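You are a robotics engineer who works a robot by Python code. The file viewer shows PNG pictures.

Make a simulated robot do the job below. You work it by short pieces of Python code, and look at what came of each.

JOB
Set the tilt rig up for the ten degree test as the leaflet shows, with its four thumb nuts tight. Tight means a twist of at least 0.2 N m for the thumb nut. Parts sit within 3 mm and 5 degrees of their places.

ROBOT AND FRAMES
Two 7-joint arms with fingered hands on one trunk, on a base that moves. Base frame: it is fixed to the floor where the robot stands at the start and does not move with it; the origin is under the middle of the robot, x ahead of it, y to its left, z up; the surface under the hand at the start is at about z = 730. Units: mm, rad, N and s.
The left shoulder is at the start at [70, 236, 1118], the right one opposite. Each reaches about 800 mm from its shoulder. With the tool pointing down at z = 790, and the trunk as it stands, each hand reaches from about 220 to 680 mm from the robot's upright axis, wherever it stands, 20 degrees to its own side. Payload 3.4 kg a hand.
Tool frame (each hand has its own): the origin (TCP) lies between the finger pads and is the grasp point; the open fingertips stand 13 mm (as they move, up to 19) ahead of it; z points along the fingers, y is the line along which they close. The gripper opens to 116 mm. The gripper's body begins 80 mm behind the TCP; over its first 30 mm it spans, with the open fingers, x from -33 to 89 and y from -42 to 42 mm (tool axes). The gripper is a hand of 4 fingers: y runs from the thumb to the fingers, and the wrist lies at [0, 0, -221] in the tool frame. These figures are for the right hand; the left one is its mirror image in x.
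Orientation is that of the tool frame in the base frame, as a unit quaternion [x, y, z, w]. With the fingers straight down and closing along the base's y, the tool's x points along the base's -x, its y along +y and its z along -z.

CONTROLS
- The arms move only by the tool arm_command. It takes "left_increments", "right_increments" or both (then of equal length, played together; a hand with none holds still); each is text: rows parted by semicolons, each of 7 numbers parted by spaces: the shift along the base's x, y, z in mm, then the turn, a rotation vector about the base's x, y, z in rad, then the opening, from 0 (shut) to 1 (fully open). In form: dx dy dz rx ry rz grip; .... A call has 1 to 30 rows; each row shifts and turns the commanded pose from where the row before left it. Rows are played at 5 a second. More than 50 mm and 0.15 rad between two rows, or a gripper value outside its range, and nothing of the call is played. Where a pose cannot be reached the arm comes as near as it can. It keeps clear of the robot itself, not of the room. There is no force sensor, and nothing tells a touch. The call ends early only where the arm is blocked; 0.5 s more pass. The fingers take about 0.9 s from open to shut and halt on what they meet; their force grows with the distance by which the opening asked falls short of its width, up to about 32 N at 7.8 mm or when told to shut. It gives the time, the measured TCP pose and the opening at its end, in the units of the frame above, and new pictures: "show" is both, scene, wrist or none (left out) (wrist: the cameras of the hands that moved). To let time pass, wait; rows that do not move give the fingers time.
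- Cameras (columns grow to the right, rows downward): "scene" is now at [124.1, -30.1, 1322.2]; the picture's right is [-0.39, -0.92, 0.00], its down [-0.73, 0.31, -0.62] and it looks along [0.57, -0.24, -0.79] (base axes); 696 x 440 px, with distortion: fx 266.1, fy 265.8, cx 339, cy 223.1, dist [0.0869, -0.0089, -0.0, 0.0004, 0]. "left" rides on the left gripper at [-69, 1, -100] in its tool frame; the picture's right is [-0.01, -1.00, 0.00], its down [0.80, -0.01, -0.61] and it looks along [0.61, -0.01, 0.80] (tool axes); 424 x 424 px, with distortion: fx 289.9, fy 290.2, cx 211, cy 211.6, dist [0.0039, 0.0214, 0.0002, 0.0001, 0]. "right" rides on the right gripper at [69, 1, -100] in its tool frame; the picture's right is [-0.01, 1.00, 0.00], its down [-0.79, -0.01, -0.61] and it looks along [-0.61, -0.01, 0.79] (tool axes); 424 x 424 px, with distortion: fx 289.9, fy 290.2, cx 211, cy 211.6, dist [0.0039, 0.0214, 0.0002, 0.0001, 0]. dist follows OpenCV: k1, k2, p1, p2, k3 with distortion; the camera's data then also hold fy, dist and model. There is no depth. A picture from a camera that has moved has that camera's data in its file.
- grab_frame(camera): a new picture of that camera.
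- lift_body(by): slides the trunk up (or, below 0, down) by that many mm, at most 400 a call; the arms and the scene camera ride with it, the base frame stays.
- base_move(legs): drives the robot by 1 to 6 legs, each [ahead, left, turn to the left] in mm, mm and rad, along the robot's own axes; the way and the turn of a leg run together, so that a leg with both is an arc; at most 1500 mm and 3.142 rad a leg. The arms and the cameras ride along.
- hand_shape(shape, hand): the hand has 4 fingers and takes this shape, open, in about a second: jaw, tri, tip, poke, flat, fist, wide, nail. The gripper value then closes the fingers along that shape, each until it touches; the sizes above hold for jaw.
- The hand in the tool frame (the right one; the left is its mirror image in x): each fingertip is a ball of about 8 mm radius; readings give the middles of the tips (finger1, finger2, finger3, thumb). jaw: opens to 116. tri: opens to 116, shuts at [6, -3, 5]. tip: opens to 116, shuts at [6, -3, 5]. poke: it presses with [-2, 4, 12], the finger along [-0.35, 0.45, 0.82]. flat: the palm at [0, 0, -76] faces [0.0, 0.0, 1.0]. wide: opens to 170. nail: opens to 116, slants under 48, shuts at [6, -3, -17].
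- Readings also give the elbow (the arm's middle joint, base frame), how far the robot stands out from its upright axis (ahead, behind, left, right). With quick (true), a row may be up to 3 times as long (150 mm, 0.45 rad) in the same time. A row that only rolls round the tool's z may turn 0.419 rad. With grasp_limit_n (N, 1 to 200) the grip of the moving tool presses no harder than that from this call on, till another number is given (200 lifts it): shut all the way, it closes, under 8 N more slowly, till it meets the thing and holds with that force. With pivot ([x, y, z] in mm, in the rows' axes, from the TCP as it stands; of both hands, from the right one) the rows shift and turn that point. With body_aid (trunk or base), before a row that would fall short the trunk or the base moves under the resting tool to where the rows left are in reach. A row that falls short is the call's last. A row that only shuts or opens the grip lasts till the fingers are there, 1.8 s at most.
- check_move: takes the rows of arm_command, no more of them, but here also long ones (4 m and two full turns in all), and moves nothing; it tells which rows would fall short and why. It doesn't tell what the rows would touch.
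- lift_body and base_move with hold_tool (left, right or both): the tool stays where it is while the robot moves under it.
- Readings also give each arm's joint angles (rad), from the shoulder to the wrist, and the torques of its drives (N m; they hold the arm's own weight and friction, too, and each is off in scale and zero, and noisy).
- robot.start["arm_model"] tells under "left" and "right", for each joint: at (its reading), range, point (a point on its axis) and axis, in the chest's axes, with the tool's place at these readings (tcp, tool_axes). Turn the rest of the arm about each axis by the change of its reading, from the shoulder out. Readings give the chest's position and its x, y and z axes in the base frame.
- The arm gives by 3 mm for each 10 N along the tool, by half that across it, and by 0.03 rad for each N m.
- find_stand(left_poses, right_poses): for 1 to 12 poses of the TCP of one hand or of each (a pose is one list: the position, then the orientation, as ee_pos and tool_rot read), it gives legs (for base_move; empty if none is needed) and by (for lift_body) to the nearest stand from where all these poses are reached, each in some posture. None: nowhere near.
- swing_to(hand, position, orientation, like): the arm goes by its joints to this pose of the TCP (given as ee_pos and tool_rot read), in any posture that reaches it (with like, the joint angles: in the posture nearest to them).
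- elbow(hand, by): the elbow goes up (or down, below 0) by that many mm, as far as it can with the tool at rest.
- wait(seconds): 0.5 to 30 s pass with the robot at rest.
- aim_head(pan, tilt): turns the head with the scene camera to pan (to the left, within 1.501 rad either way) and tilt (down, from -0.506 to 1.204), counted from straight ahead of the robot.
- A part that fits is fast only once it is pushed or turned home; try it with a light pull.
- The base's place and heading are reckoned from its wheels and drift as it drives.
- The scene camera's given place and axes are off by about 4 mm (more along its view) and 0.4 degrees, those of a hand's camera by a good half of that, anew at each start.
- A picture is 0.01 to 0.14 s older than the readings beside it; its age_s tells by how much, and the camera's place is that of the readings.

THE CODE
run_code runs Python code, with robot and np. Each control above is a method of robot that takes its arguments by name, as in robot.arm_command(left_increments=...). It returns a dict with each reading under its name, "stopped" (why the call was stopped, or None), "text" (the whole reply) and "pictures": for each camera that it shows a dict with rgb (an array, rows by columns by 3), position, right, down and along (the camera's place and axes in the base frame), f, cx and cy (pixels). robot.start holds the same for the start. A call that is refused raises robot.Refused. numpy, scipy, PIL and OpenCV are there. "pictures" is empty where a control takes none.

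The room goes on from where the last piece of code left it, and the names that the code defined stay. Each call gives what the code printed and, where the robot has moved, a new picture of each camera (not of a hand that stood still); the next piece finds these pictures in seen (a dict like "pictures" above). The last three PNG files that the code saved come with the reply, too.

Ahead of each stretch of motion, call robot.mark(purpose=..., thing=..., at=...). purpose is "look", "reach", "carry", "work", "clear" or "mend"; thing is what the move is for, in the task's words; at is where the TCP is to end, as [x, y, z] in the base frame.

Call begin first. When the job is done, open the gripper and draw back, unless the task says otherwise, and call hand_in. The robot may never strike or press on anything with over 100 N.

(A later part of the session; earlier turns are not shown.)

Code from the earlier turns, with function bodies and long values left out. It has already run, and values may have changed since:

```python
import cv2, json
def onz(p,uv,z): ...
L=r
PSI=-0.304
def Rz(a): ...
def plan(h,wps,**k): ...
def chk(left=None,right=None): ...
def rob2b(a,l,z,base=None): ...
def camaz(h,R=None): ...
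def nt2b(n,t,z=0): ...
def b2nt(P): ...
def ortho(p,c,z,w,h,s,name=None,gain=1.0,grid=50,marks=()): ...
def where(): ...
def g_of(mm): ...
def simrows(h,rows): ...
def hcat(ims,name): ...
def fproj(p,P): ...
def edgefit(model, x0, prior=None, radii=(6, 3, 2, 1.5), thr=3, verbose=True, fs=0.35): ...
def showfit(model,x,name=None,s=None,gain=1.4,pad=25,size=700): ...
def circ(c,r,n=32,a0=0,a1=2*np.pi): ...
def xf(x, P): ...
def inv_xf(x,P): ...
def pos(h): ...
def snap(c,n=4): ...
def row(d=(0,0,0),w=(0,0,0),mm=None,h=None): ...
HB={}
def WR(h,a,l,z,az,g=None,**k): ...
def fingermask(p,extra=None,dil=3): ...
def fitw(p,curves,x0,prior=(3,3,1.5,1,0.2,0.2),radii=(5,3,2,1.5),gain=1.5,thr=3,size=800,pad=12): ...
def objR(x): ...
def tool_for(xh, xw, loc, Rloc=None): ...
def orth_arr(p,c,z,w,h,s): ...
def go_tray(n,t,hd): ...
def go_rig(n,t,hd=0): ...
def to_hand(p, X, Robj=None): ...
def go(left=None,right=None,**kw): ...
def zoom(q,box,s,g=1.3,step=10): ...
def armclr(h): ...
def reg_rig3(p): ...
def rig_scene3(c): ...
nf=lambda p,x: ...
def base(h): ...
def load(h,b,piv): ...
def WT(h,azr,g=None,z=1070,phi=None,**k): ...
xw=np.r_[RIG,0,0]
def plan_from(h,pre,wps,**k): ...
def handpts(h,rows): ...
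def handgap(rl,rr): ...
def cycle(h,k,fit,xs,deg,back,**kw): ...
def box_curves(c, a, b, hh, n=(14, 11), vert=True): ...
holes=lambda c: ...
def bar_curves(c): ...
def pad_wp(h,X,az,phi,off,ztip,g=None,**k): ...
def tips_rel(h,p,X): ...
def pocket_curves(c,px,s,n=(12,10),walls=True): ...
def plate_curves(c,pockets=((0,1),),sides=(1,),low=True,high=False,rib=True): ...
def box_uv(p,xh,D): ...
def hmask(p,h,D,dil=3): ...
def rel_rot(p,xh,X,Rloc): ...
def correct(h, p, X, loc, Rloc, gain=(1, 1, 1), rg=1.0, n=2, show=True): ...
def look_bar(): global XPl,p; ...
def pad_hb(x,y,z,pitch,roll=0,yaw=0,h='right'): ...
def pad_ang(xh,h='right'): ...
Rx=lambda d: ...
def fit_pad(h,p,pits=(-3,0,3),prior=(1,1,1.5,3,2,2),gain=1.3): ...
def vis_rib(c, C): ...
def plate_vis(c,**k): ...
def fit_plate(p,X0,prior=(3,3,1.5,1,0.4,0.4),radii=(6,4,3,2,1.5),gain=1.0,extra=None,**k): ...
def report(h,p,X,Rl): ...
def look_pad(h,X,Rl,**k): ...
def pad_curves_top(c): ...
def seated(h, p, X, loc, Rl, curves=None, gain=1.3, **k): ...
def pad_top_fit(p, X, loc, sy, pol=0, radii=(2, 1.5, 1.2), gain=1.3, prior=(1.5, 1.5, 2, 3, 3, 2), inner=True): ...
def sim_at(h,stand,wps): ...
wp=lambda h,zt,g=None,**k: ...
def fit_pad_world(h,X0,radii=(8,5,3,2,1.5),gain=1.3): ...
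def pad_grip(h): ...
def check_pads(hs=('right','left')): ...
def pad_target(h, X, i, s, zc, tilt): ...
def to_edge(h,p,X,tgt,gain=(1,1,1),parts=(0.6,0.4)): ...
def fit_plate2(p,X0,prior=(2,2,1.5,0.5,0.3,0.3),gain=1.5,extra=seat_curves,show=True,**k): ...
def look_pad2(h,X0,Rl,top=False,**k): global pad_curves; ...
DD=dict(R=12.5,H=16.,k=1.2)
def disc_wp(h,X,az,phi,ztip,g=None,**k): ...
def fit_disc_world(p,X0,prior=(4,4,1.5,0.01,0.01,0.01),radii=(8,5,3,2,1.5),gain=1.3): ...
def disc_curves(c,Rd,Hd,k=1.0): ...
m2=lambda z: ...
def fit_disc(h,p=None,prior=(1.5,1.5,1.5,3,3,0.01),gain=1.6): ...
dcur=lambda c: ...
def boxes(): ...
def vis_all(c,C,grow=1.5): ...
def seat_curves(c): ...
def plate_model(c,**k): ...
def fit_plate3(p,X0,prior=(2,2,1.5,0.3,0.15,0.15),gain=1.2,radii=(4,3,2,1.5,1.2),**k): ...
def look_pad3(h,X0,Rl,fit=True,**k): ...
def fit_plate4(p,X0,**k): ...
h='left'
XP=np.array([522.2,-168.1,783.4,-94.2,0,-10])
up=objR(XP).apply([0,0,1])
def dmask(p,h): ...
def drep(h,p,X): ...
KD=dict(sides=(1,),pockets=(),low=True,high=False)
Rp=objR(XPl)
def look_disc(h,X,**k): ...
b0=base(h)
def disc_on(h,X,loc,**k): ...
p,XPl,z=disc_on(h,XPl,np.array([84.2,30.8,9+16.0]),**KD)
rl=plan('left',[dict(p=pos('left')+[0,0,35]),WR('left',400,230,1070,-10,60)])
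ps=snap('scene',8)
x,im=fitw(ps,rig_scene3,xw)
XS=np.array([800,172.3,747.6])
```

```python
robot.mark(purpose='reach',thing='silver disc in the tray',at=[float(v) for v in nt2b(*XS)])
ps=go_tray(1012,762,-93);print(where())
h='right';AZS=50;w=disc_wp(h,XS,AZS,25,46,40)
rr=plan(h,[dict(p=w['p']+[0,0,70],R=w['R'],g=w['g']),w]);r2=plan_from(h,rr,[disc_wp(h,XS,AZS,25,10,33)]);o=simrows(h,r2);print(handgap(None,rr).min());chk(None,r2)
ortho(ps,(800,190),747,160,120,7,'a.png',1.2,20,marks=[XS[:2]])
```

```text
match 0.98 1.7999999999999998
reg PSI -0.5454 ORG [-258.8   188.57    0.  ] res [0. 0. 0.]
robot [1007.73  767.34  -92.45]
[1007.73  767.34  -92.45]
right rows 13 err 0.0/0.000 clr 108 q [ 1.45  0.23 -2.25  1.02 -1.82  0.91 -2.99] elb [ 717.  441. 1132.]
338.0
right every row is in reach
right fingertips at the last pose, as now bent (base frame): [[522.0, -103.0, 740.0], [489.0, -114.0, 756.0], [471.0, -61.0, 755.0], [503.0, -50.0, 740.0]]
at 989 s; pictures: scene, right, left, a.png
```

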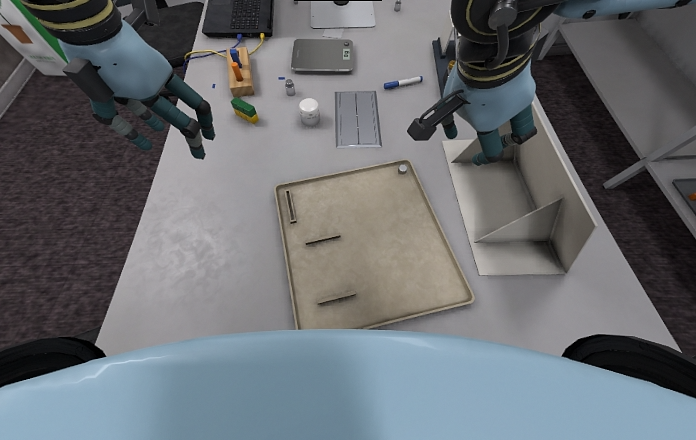

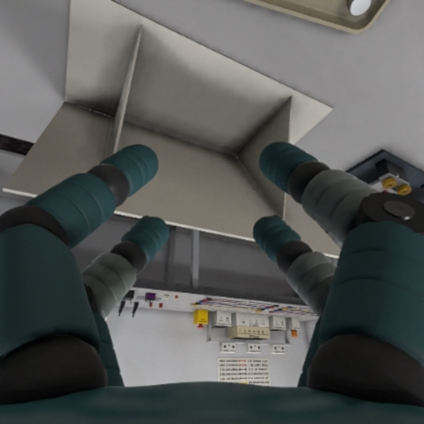

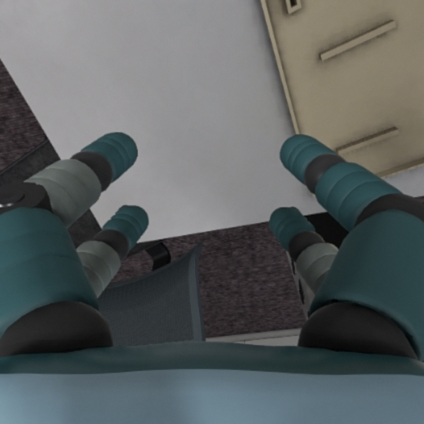

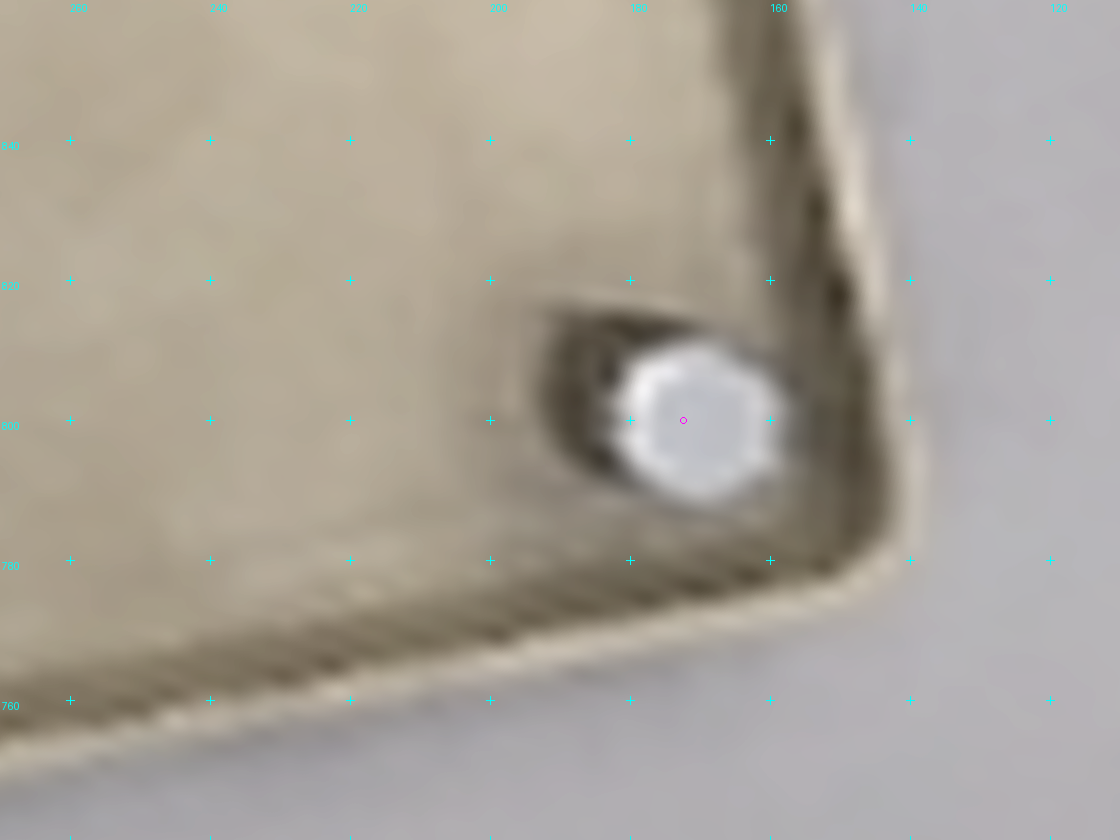

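```python
go(right=rr);print(L['right_joint angles'],armclr(h))
p=snap(h,8);hmask(p,h,None,dil=1)
def fit_disc_world(p,X0,prior=(4,4,1.5,0.01,0.01,0.01),radii=(8,5,3,2,1.5),gain=1.3):
    cs=dcur(inv_xf(np.r_[X0[:3],0,0,0],p['position']));return fitw(p,lambda c:cs,np.r_[X0[:3],0],prior=prior,radii=radii,gain=gain,thr=1.0,size=700)
x,im=fit_disc_world(p,np.array([799.5,172.5,748.4]));im.save('b.png');zoom(p,(90,20,340,180),5,1.5).save('a.png')
```

```text
[1.553, 0.316, -2.22, 1.178, -1.833, 0.97, -2.967] 117
fit [798.2  171.68 747.88   0.    -0.    -0.  ] sd [0.26 0.28 0.41 0.01 0.01 0.01] n 51 / 56 med 0.28 inl 0.55
at 991 s; pictures: scene, right, b.png, a.png
```

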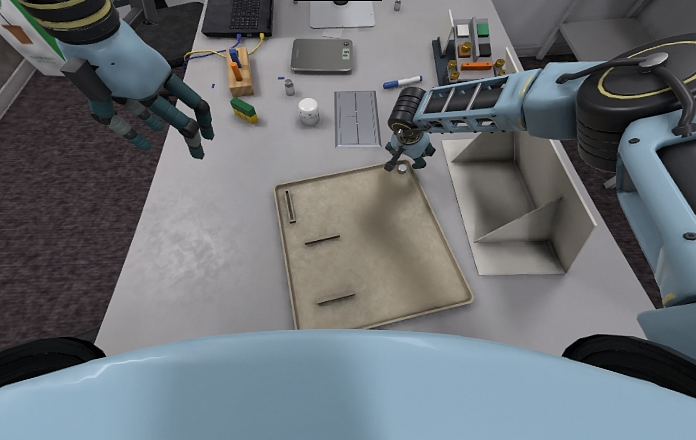

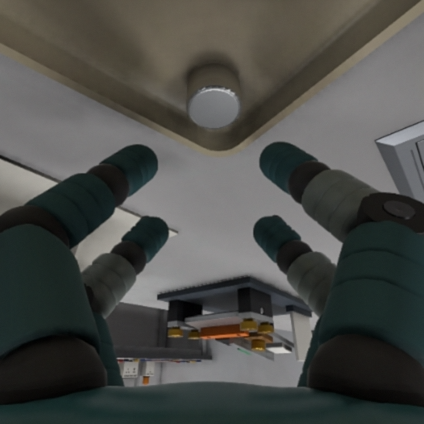

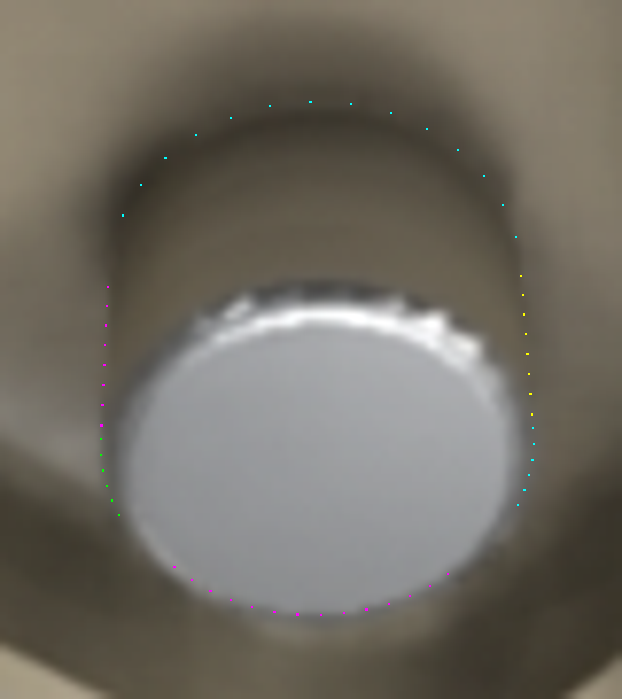

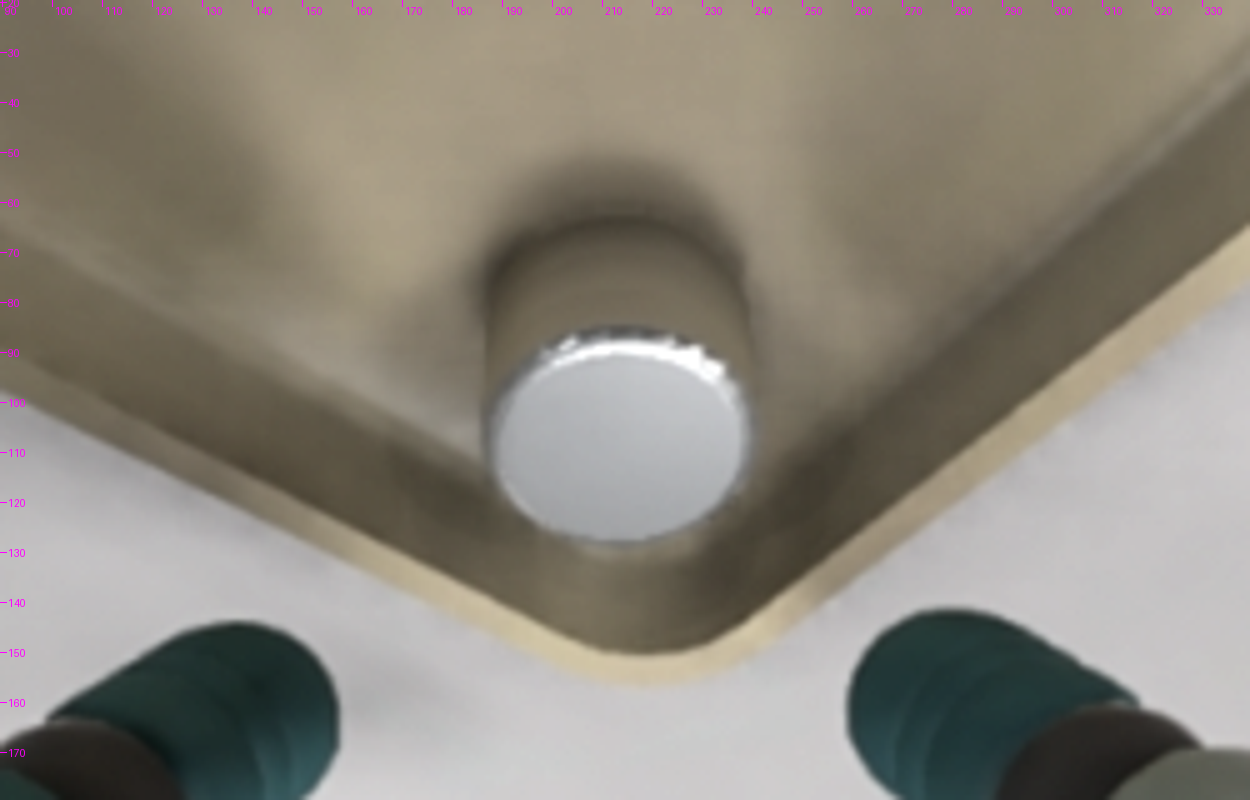

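```python
def top_face(c):
    an=np.arctan2(c[1],c[0]);return [circ([0,0,0],11.15,40,an+0.9,an+2*np.pi-0.9)]
cs=top_face(inv_xf(np.r_[x[:3],0,0,0],p['position']))
x2,im=fitw(p,lambda c:cs+dcur(inv_xf(np.r_[x[:3],0,0,0],p['position']))[:1],np.r_[x[:3],0],prior=(3,3,1,0.01,0.01,0.01),radii=(2.5,2,1.5),gain=1.3,thr=1.0,size=600);im.save('b.png')
XS=x2[:3].copy()
for A,B in(((160,126.5),(190,142.5)),((260,126.5),(320,79))):
    a_,b_=[b2nt(np.array(onz(p,uv,XS[2]-4)).ravel())[:2]-XS[:2] for uv in(A,B)];u=(b_-a_)/np.linalg.norm(b_-a_);nrm=np.array([-u[1],u[0]]);dd=a_@nrm;nrm*=np.sign(dd)
    tip=24.5*np.array([np.cos(np.radians(AZS+90)),np.sin(np.radians(AZS+90))]);print(abs(dd).round(1),np.degrees(np.arctan2(nrm[1],nrm[0])).round(1),(abs(dd)-abs(tip@nrm)).round(1))
```

```text
fit [798.28 171.7  747.94   0.     0.     0.  ] sd [0.22 0.28 0.37 0.01 0.01 0.01] n 53 / 54 med 0.25 inl 0.62
Traceback (most recent call last):
  File "code416", line 7, in <module>
    a_,b_=[b2nt(np.array(onz(p,uv,XS[2]-4)).ravel())[:2]-XS[:2] for uv in(A,B)];u=(b_-a_)/np.linalg.norm(b_-a_);nrm=np.array([-u[1],u[0]]);dd=a_@nrm;nrm*=np.sign(dd)
                         ~~~^^^^^^^^^^^^^^
  File "code2", line 13, in onz
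    d=ray(p,uv); o=np.array(p['position'],float)
  File "code2", line 8, in ray
    K,D=KD(p)
        ~~^^^
TypeError: 'dict' object is not callable
at 991 s; pictures: b.png
```

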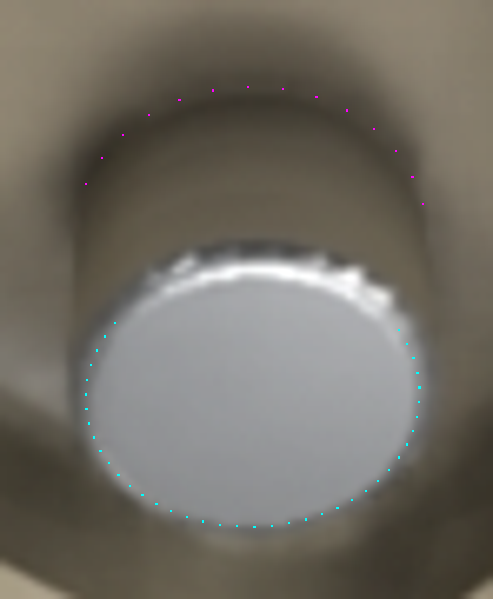

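```python
KDISC=KD
def KD(p): return np.array([[p['f'],0,p['cx']],[0,p['fy'],p['cy']],[0,0,1.]]),np.array(p['dist'],float)
print(fproj(p,onz(p,(160,126.5),744)))
for A,B in(((160,126.5),(190,142.5)),((260,126.5),(320,79))):
    a_,b_=[b2nt(np.array(onz(p,uv,XS[2]-4)).ravel())[:2]-XS[:2] for uv in(A,B)];u=(b_-a_)/np.linalg.norm(b_-a_);nrm=np.array([-u[1],u[0]]);dd=a_@nrm;nrm*=np.sign(dd)
    tip=24.5*np.array([np.cos(np.radians(AZS+90)),np.sin(np.radians(AZS+90))]);print(abs(dd).round(1),np.degrees(np.arctan2(nrm[1],nrm[0])).round(1),(abs(dd)-abs(tip@nrm)).round(1))
```

```text
[[160.  126.5]]
27.9 -170.2 12.0
27.5 -78.6 8.3
at 991 s; pictures: none, as the robot has not moved
```

```python
DD['H']=15.2;sh=1.0*np.array([np.cos(np.radians(140)),np.sin(np.radians(140)),0])
w=disc_wp(h,XS+sh,AZS,25,10.2,32)
go(right=plan(h,[dict(p=w['p']+[0,0,14],R=w['R'],g=g_of(32)),dict(w,v=10)]))
p=snap(h,8);hmask(p,h,None,dil=0);p['mask']=fingermask(p,dil=1)
c_=inv_xf(np.r_[XS,0,0,0],p['position']);cs=top_face(c_)+dcur(c_)[:1]
x2,im=fitw(p,lambda c:cs,np.r_[XS,0],prior=(3,3,1,0.01,0.01,0.01),radii=(5,3,2,1.5),gain=1.3,thr=1.0,size=600,pad=25);im.save('b.png');XS=x2[:3].copy()
print(tips_rel(h,p,np.r_[XS,AZS]).tolist(),base(h),L['right_joint angles'][6])
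```

```text
fit [799.15 173.93 750.46  -0.    -0.     0.  ] sd [0.26 0.29 0.25 0.01 0.01 0.01] n 54 / 54 med 0.17 inl 0.7
[[-0.9, -22.0, -7.8], [-36.2, -23.2, 6.9], [-34.8, 24.3, 7.4], [-2.0, 25.3, -7.5]] [ 6.15  0.92  1.12 -0.25  0.42 -0.24 -0.03] -2.971
at 992 s; pictures: scene, right, b.png
```

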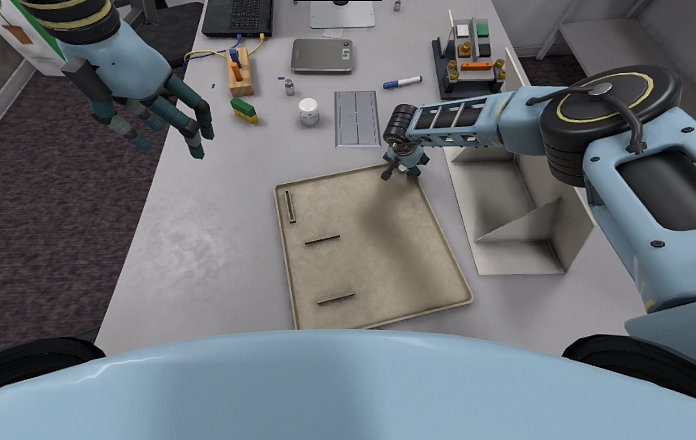

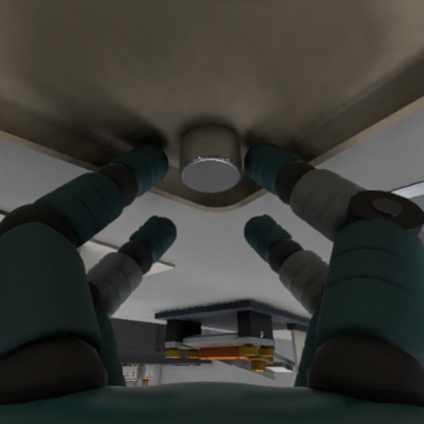

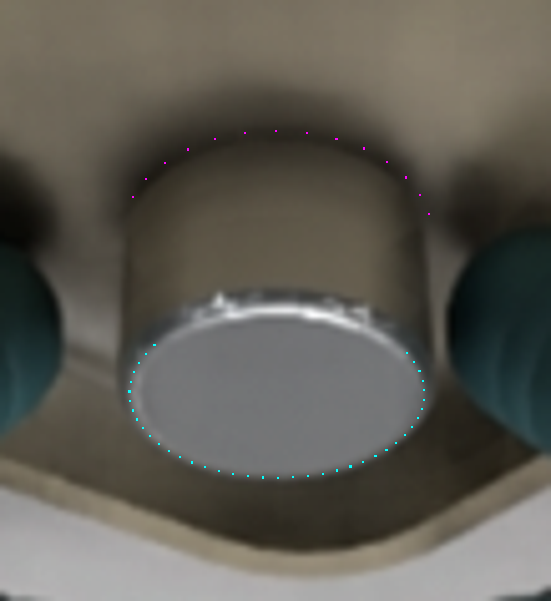

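```python
XSg=XS+np.r_[-1.0*np.cos(np.radians(AZS)),-1.0*np.sin(np.radians(AZS)),-1.0]
d=objR(np.r_[XS,AZS]).apply([0.4,-1.5,0.6])
go(right=[row(d,mm=28,h=h)]+[row(mm=11,h=h)]*3,grasp_limit_n=14)
p=snap(h,8);HB[h]=to_hand(p,nt2b(*XSg));print(HB[h],pad_grip(h),L['right_finger_gap']);z1=zoom(p,(160,110,260,210),6,1.6)
robot.mark(purpose='carry',thing='silver disc',at=[float(v) for v in rob2b(400,-200,1070)])
go(right=[row((0,0,4),h=h),row((0,0,9),h=h),row((0,0,14),h=h)])
p,im2=fit_disc(h,prior=(1,1,1,1.5,2,0.01));hcat([z1,zoom(p,(160,110,260,210),6,1.6),im2],'a.png')
```

```text
[14.04 -2.25 -0.76 -0.17 24.85 -0.04] [[2.3, -18.7, -6.5], [1.5, 16.8, -6.3]] 21.4
fit [14.48 -0.73 -0.78 -1.22 24.84 -0.04] sd [0.18 0.22 0.39 1.11 1.09 0.01] n 29 / 56 med 0.09 inl 1.0
tips [[1.9, -17.1, -6.6], [1.8, 17.6, -4.9]] 20.6
at 995 s; pictures: scene, right, a.png
```

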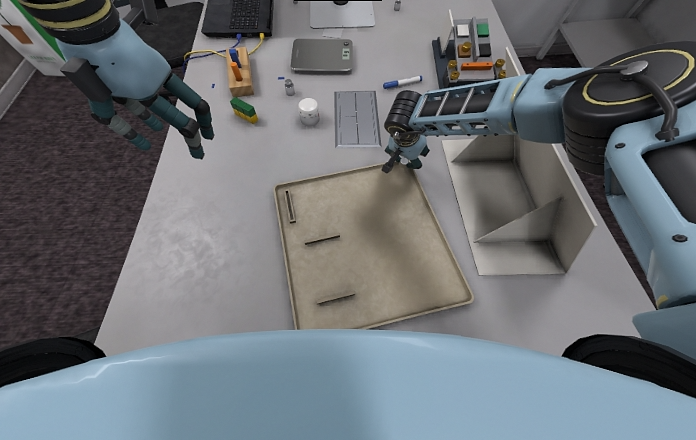

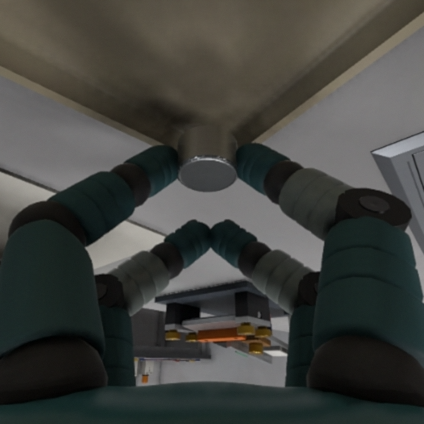

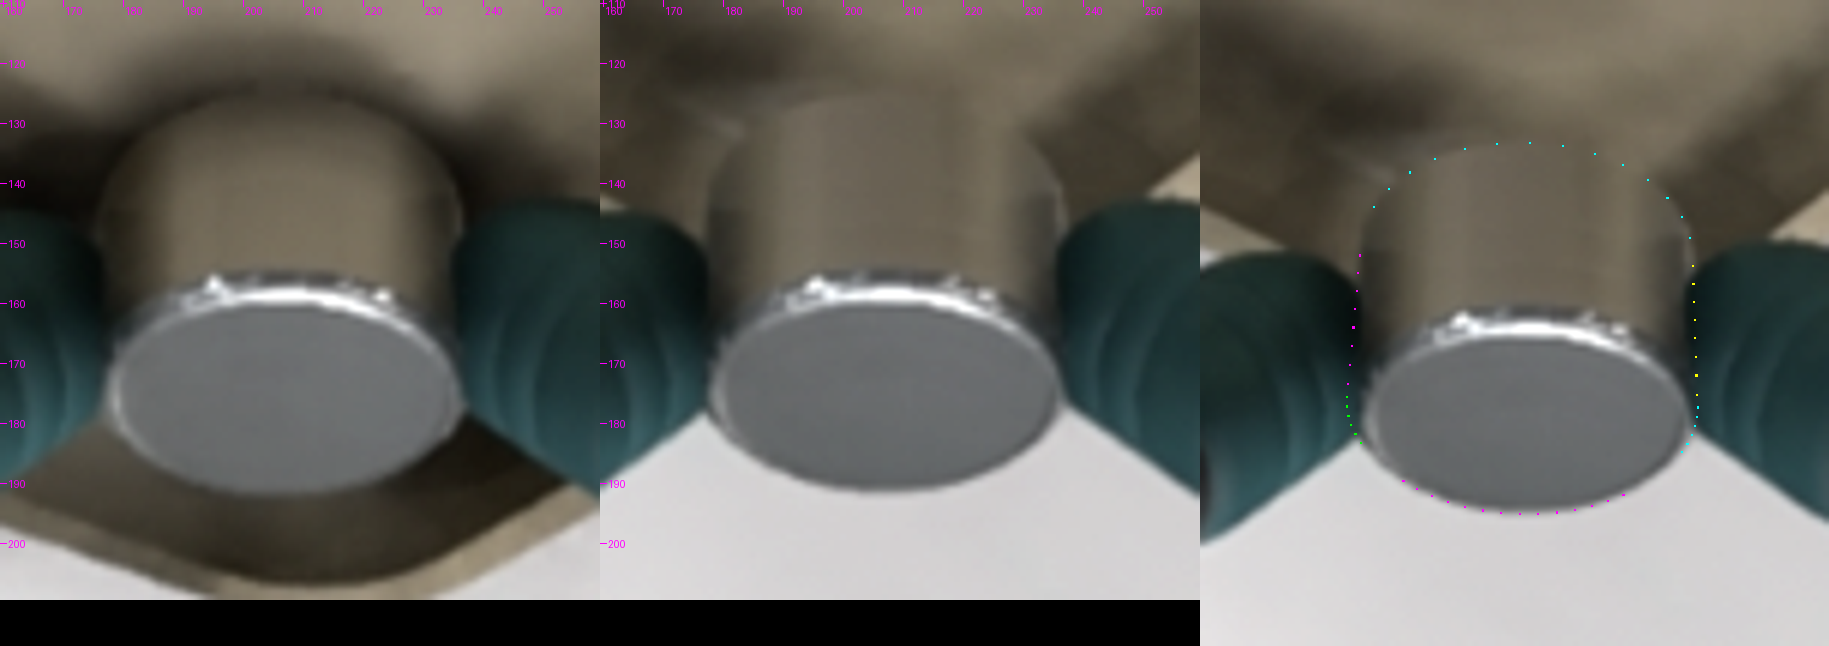

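```python
rr=plan(h,[dict(p=pos(h)+[0,0,60]),WT(h,20,phi=25)]);o=simrows(h,rr)
go(right=rr);p,im2=fit_disc(h,prior=(1,1,1,1.5,2,0.01));hcat([zoom(p,(160,110,260,210),6,1.6),im2],'a.png');print(L['stands out'])
```

```text
right rows 19 err 0.0/0.000 clr 116 q [ 2.12  0.66 -2.02  1.66 -0.93  1.84 -1.03] elb [ 612.  510. 1292.]
fit [14.37 -0.36 -0.58  0.33 26.65 -0.04] sd [0.21 0.22 0.56 1.18 1.16 0.01] n 29 / 56 med 0.38 inl 0.66
tips [[2.0, -16.9, -6.1], [1.2, 17.9, -4.3]] 20.9
[546.0, 263.0, 530.0, 460.0]
at 1000 s; pictures: scene, right, a.png
```

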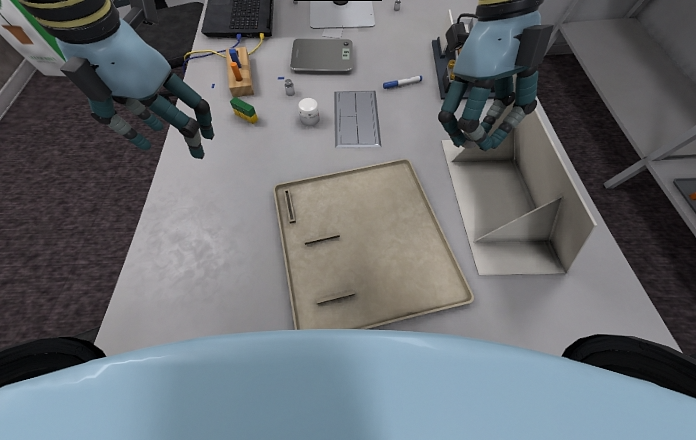

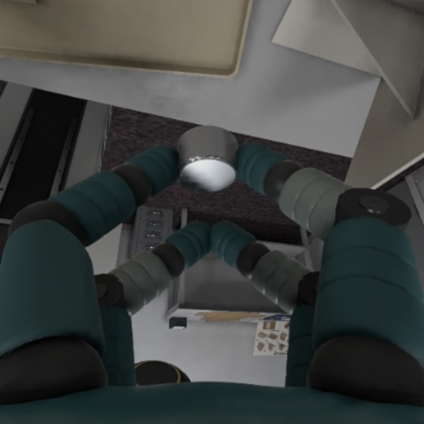

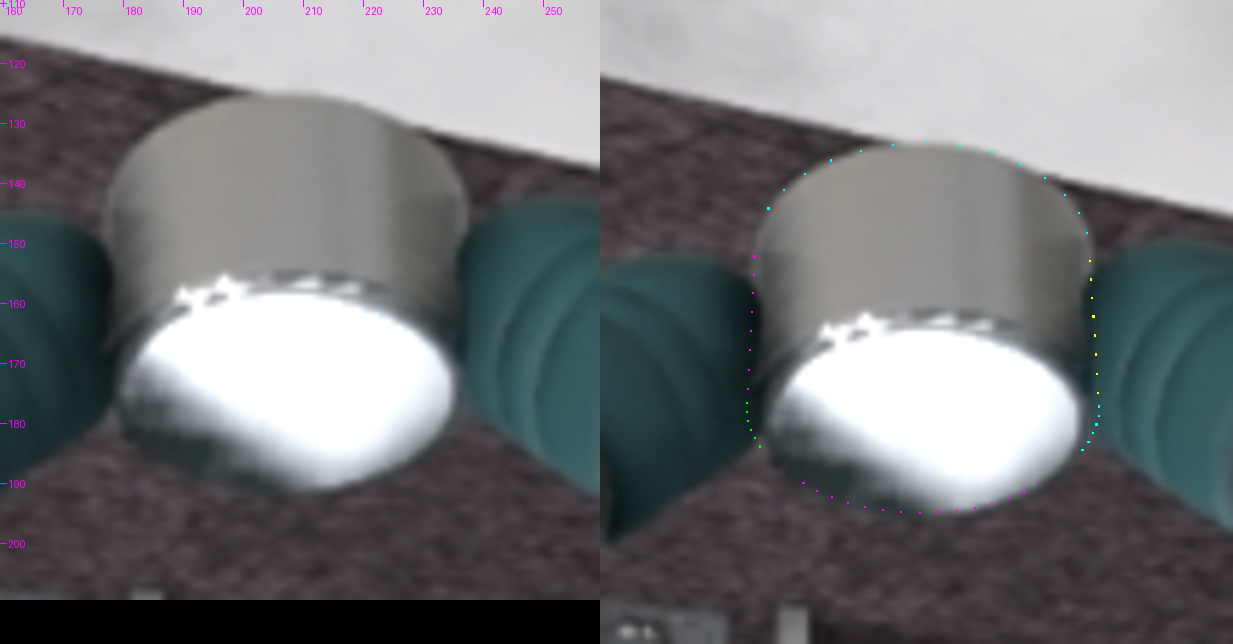

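```python
HB[h]=np.array([14.5,-0.4,-0.7,0,25.3,0.])
robot.mark(purpose='carry',thing='silver disc',at=[float(v) for v in xf(XP,[[84.5,-31,25]])[0]])
ps=go_rig(105,-225);im=reg_rig3(ps);im.save('c.png');p,im2=fit_disc(h,prior=(0.7,0.7,0.7,1,1.2,0.01));im2.save('b.png')
XP=np.array([522.2,-168.1,783.4,-94.2,0,-10]);up=objR(XP).apply([0,0,1]);RDr=Rz(np.pi/2)
P,Rt=tool_for(HB[h],XP,[84.5,-31.1,9+DD['H']+22],RDr);print(np.degrees(camaz(h,Rt)-PSI))
rr=plan(h,[dict(p=P+up*55,R=Rt),dict(p=P,R=Rt)]);o=simrows(h,rr);print(handgap(None,rr));chk(None,rr)
print([[inv_xf(XP,a[i]).round().tolist() for i in(0,5)] for a in handpts(h,rr)[-4:]])
```

```text
match 0.93 0.0
coarse [ 528.46 -237.19  741.3   -94.2 ]
fit [ 530.01 -233.5   741.43  -93.84   -0.     -0.  ] sd [0.2  0.16 0.27 0.11 0.01 0.01] n 138 / 138 med 0.13 inl 0.99
reg PSI -0.5391 ORG [-233.02  206.21    0.  ] res [0. 0. 0.]
robot [ 125.84 -213.83    0.75]
fit [14.69 -0.59 -1.25  0.1  24.95 -0.  ] sd [0.15 0.16 0.35 0.84 0.83 0.01] n 31 / 56 med 0.07 inl 0.94
tips [[2.0, -18.0, -5.8], [0.8, 17.0, -5.7]] 21.7
-8.841774999452639
right rows 9 err 0.0/0.000 clr 216 q [ 1.73  0.11 -2.19  1.52 -0.93  1.27 -0.33] elb [ 473. -451. 1209.]
[380. 361. 327. 296. 268. 244. 236. 238. 241.]
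right every row is in reach
right fingertips at the last pose, as now bent (base frame): [[51.0, -267.0, 841.0], [32.0, -236.0, 857.0], [39.0, -226.0, 855.0], [70.0, -238.0, 834.0]]
[[[113.0, -36.0, 125.0], [108.0, 68.0, 187.0]], [[90.0, -43.0, 96.0], [90.0, 61.0, 158.0]], [[85.0, -45.0, 64.0], [85.0, 60.0, 125.0]], [[85.0, -45.0, 51.0], [85.0, 60.0, 113.0]]]
at 1010 s; pictures: scene, right, left, c.png, b.png
```

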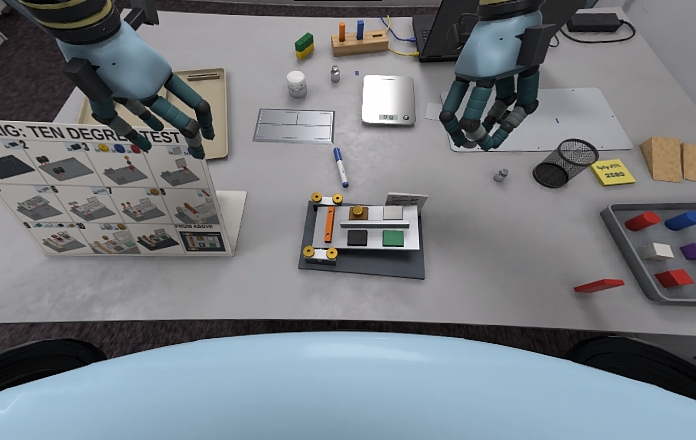

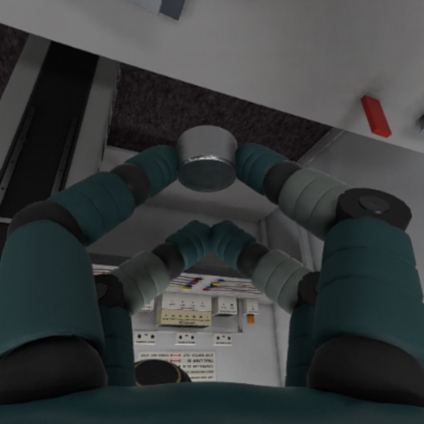

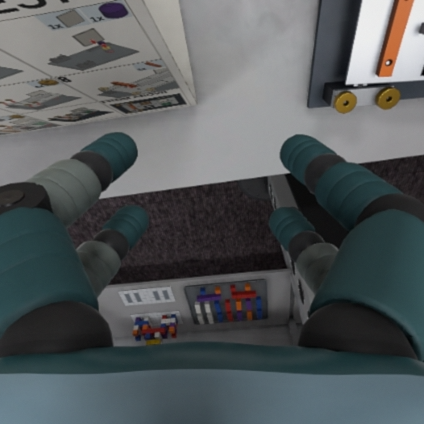

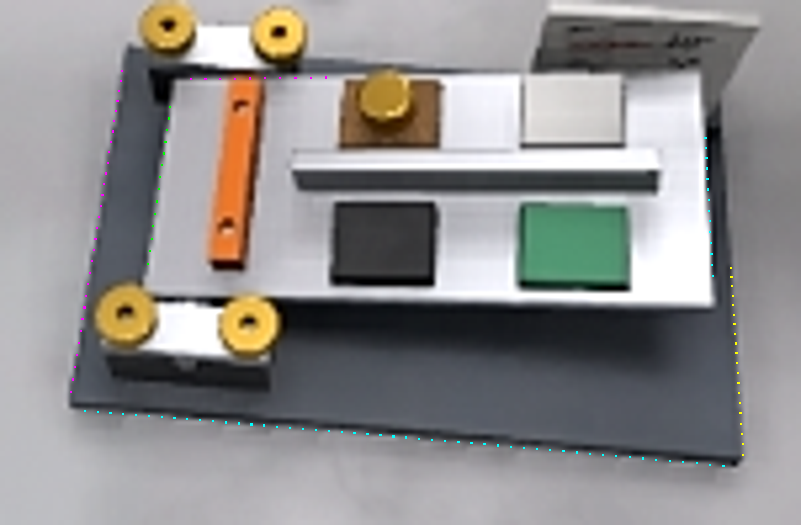

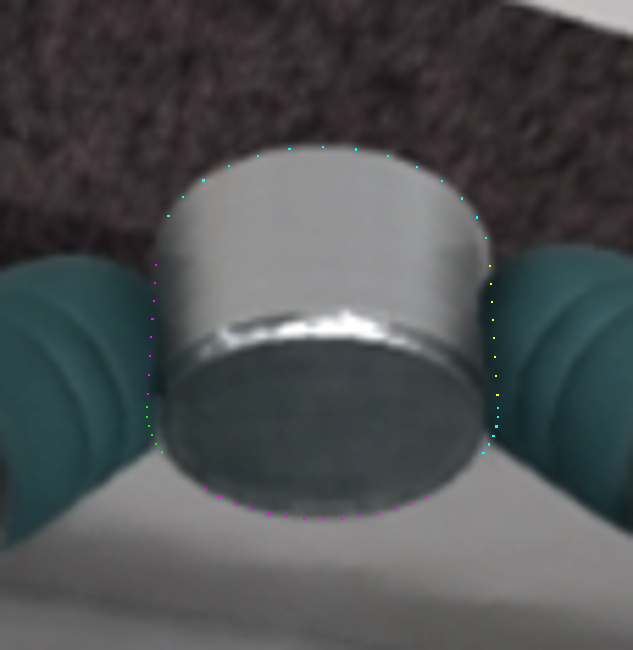

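```python
go(right=rr);HS=HB[h].copy()
KS=dict(sides=(-1,),pockets=(),low=True,high=False)
p,XPr,b=look_disc(h,XP,**KS)
```

```text
fit [14.88 -0.9  -0.99  0.   25.6  -0.  ] sd [0.12 0.15 0.26 0.75 0.69 0.01] n 32 / 56 med 0.09 inl 1.0
tips [[0.5, -17.8, -6.1], [1.0, 17.8, -6.0]] 22.7
fit [ 522.48 -168.52  785.31  -94.05    0.09   -9.85] sd [0.17 0.06 0.21 0.09 0.07 0.09] n 147 / 366 med 0.26 inl 0.67
base [ 84.68 -29.61  28.69] lean [-0.4 -0.5] tips [[102.4, -29.1, 37.9], [94.6, -61.7, 56.9], [75.6, -60.8, 56.7], [66.8, -28.7, 37.8]]
at 1013 s; pictures: scene, right, b.png, a.png
```

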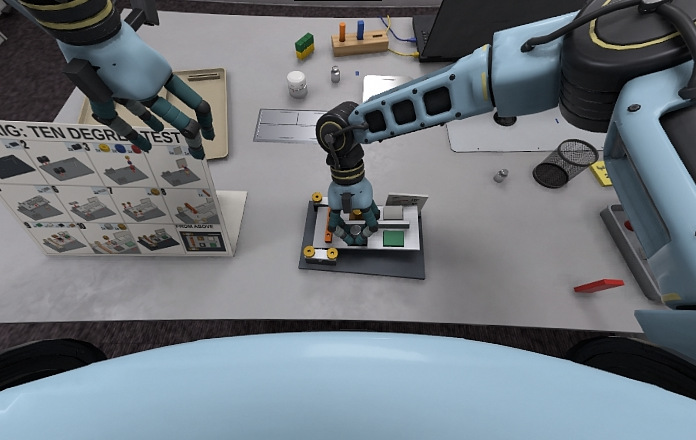

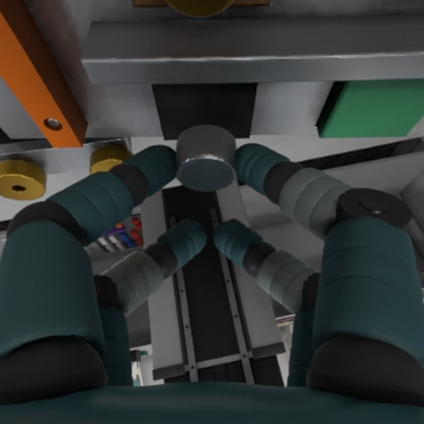

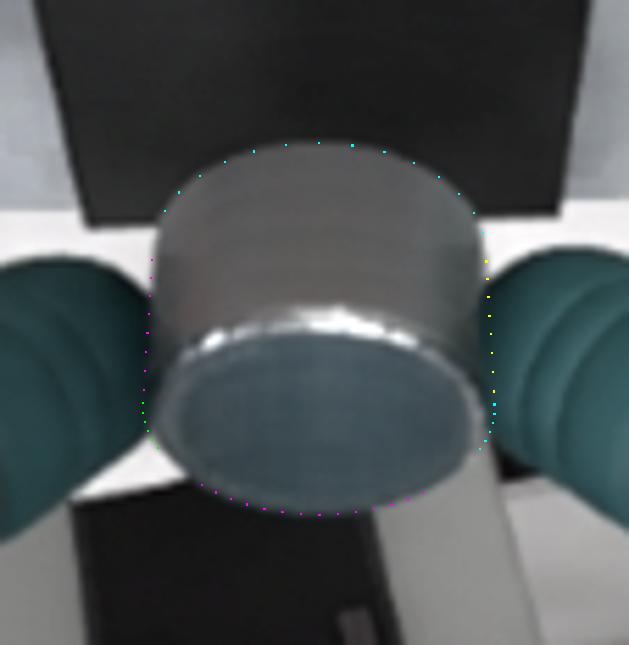

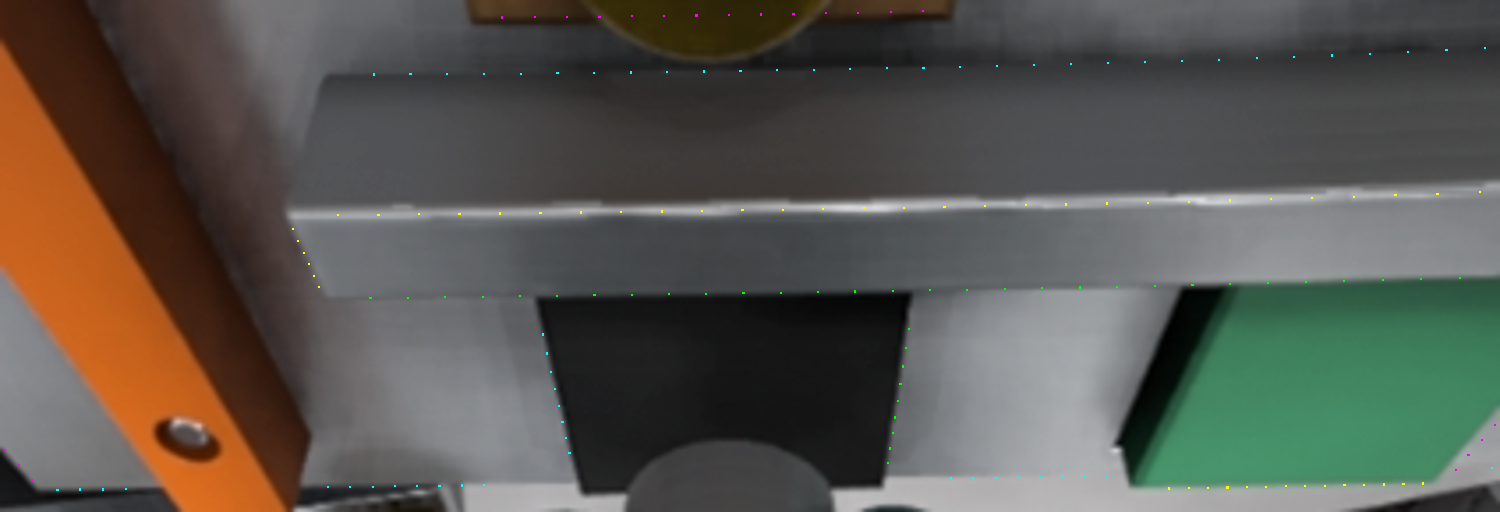

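```python
Rp=objR(XPr);d=np.array([84.6,-31.0,12.8])-b;HS=HB[h].copy()
go(right=[row(Rp.apply(d*0.6),h=h),row(Rp.apply(d*0.4),h=h)])
p,XPr,b=look_disc(h,np.array([522.3,-168.3,784.5,-94.1]),**KS);b0=base(h)
```

```text
fit [14.77 -0.89 -0.88  0.05 25.67 -0.  ] sd [0.13 0.15 0.27 0.78 0.71 0.01] n 33 / 56 med 0.11 inl 0.94
tips [[0.7, -17.8, -6.1], [1.2, 17.8, -6.0]] 22.7
fit [ 521.93 -167.23  783.22  -93.9     0.18   -9.98] sd [0.19 0.06 0.19 0.1  0.07 0.09] n 113 / 366 med 0.35 inl 0.76
base [ 85.65 -31.31  13.58] lean [-0.3 -0.4] tips [[103.4, -30.7, 22.8], [95.5, -63.3, 41.9], [76.5, -62.3, 41.7], [67.8, -30.2, 22.7]]
at 1013 s; pictures: scene, right, b.png, a.png
```

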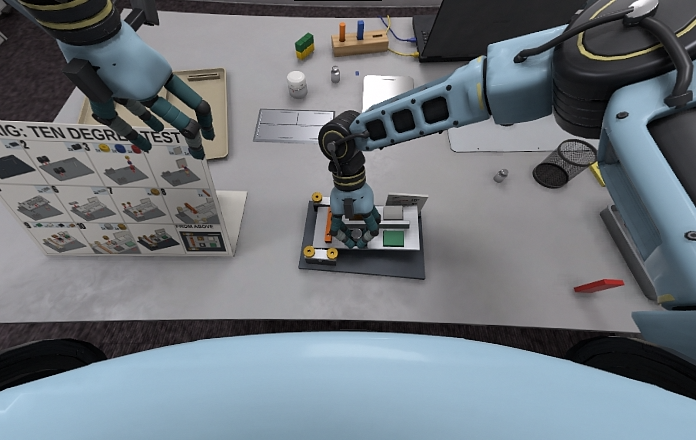

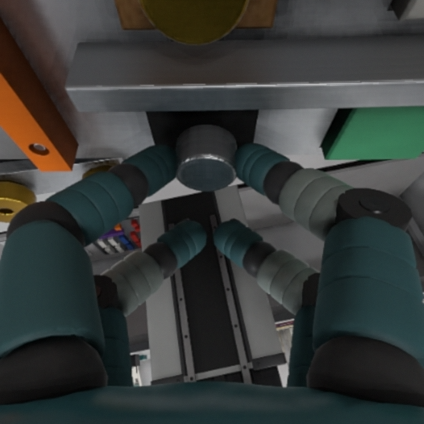

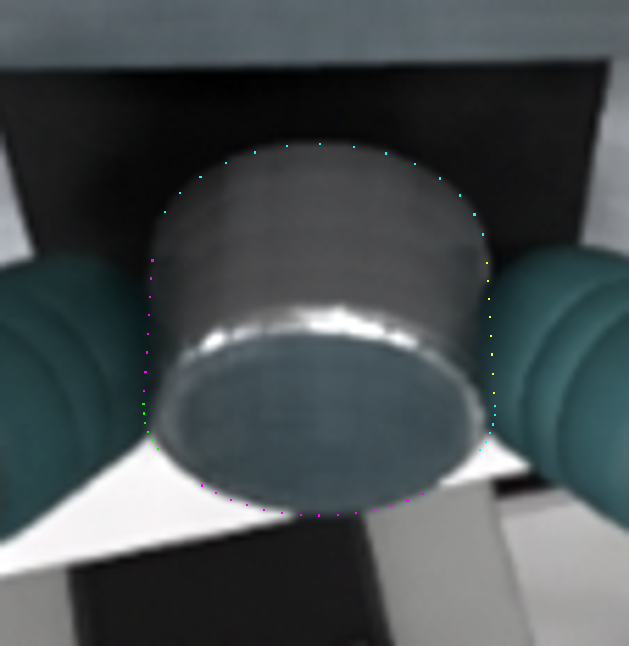

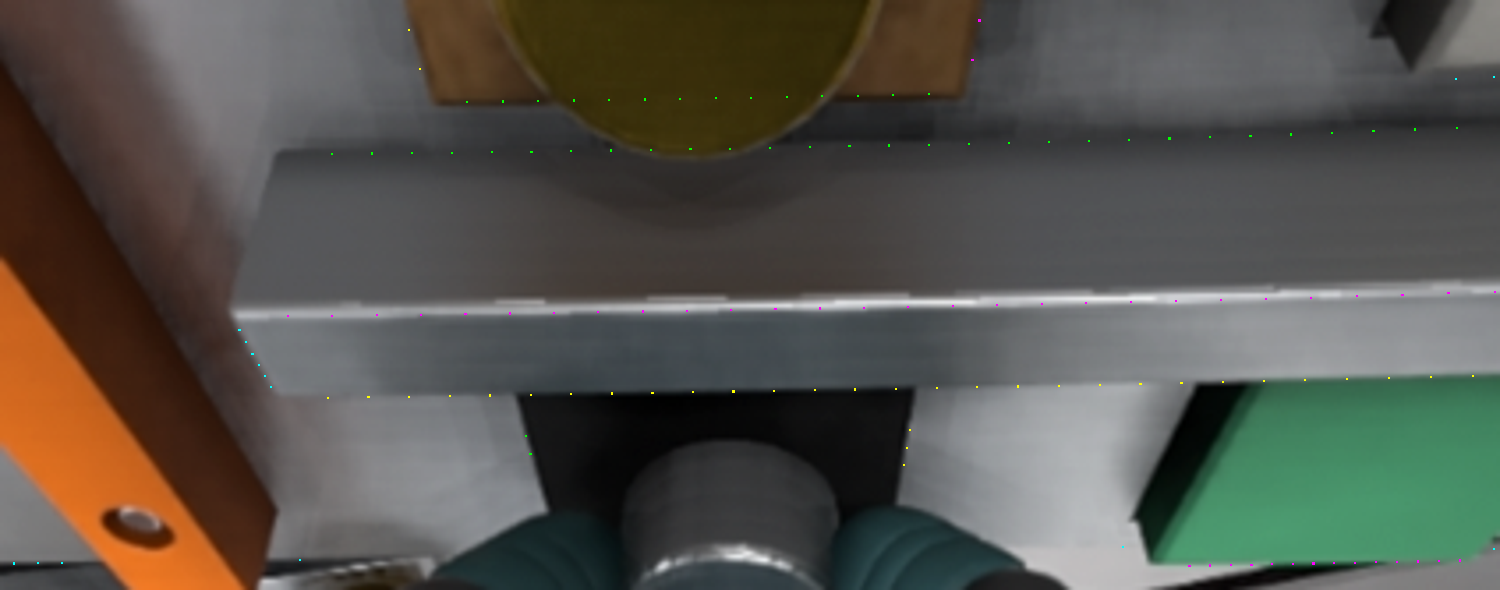

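```python
go(right=[row(Rp.apply([-1.0,0.2,-2.0]),h=h),row(Rp.apply([0,0,-2.2]),h=h)])
p,XPr,b=look_disc(h,XPr,**KS)
print(b)
print(load(h,b0,[18,0,14]))
```

```text
fit [14.61 -0.77 -0.99  0.47 25.47 -0.  ] sd [0.13 0.15 0.27 0.8  0.71 0.01] n 32 / 56 med 0.12 inl 0.97
tips [[0.8, -17.7, -6.1], [1.2, 17.9, -6.3]] 22.7
fit [ 521.9  -168.06  783.89  -93.92    0.18  -10.04] sd [0.19 0.06 0.18 0.1  0.08 0.09] n 108 / 366 med 0.31 inl 0.81
base [ 84.09 -31.4    9.89] lean [ 0.3 -0.4] tips [[101.9, -30.7, 18.9], [94.0, -63.3, 37.9], [75.9, -62.9, 37.7], [66.3, -30.1, 18.9]]
[ 84.09 -31.4    9.89]
(array([0.4, 0.6, 0.7]), 0.009)
at 1014 s; pictures: scene, right, b.png, a.png
```

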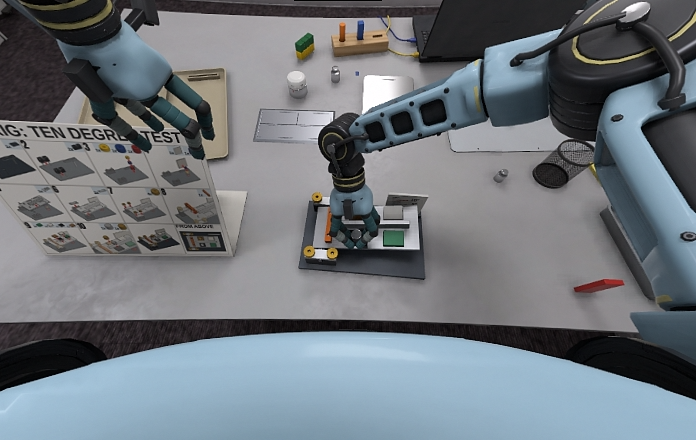

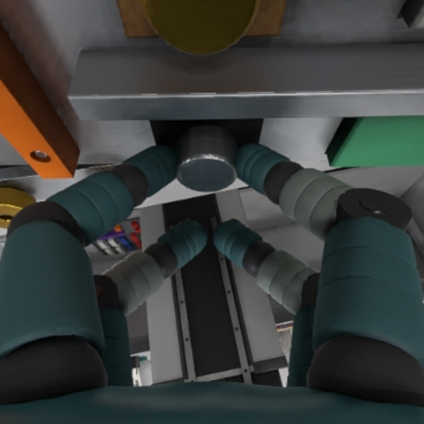

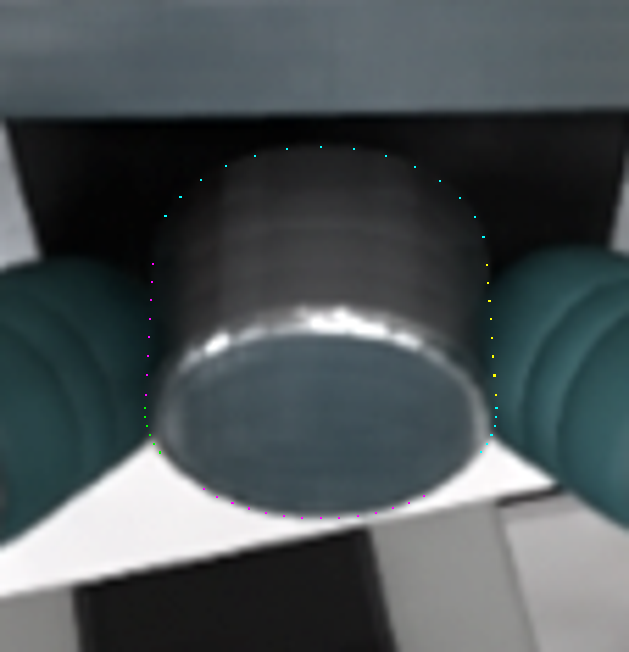

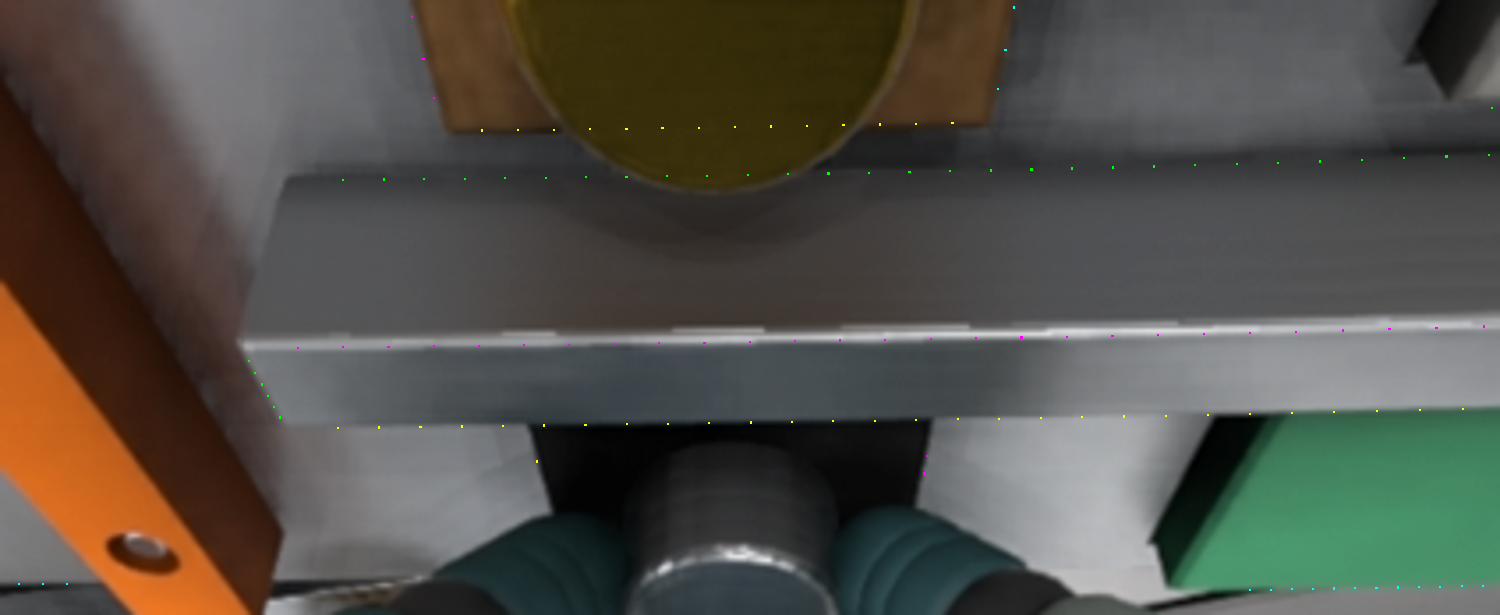

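```python
go(right=[row(Rp.apply([0.3,0.2,-0.9]),h=h)])
p,XPr,b=look_disc(h,XPr,**KS)
print(load(h,b0,[18,0,14]))
```

```text
fit [14.59 -0.82 -1.06  0.85 25.28 -0.  ] sd [0.14 0.15 0.27 0.79 0.71 0.01] n 33 / 56 med 0.1 inl 0.91
tips [[0.9, -17.8, -6.1], [1.2, 17.8, -6.5]] 22.5
fit [ 522.3  -168.02  784.23  -94.06    0.24   -9.98] sd [0.18 0.06 0.18 0.1  0.07 0.09] n 105 / 366 med 0.25 inl 0.81
base [ 84.09 -31.57   9.73] lean [ 0.6 -0.1] tips [[102.0, -30.8, 18.7], [94.8, -62.8, 37.2], [74.8, -63.9, 36.1], [66.4, -30.3, 18.7]]
(array([0. , 0.5, 0.1]), -0.0)
at 1015 s; pictures: scene, b.png, a.png
```

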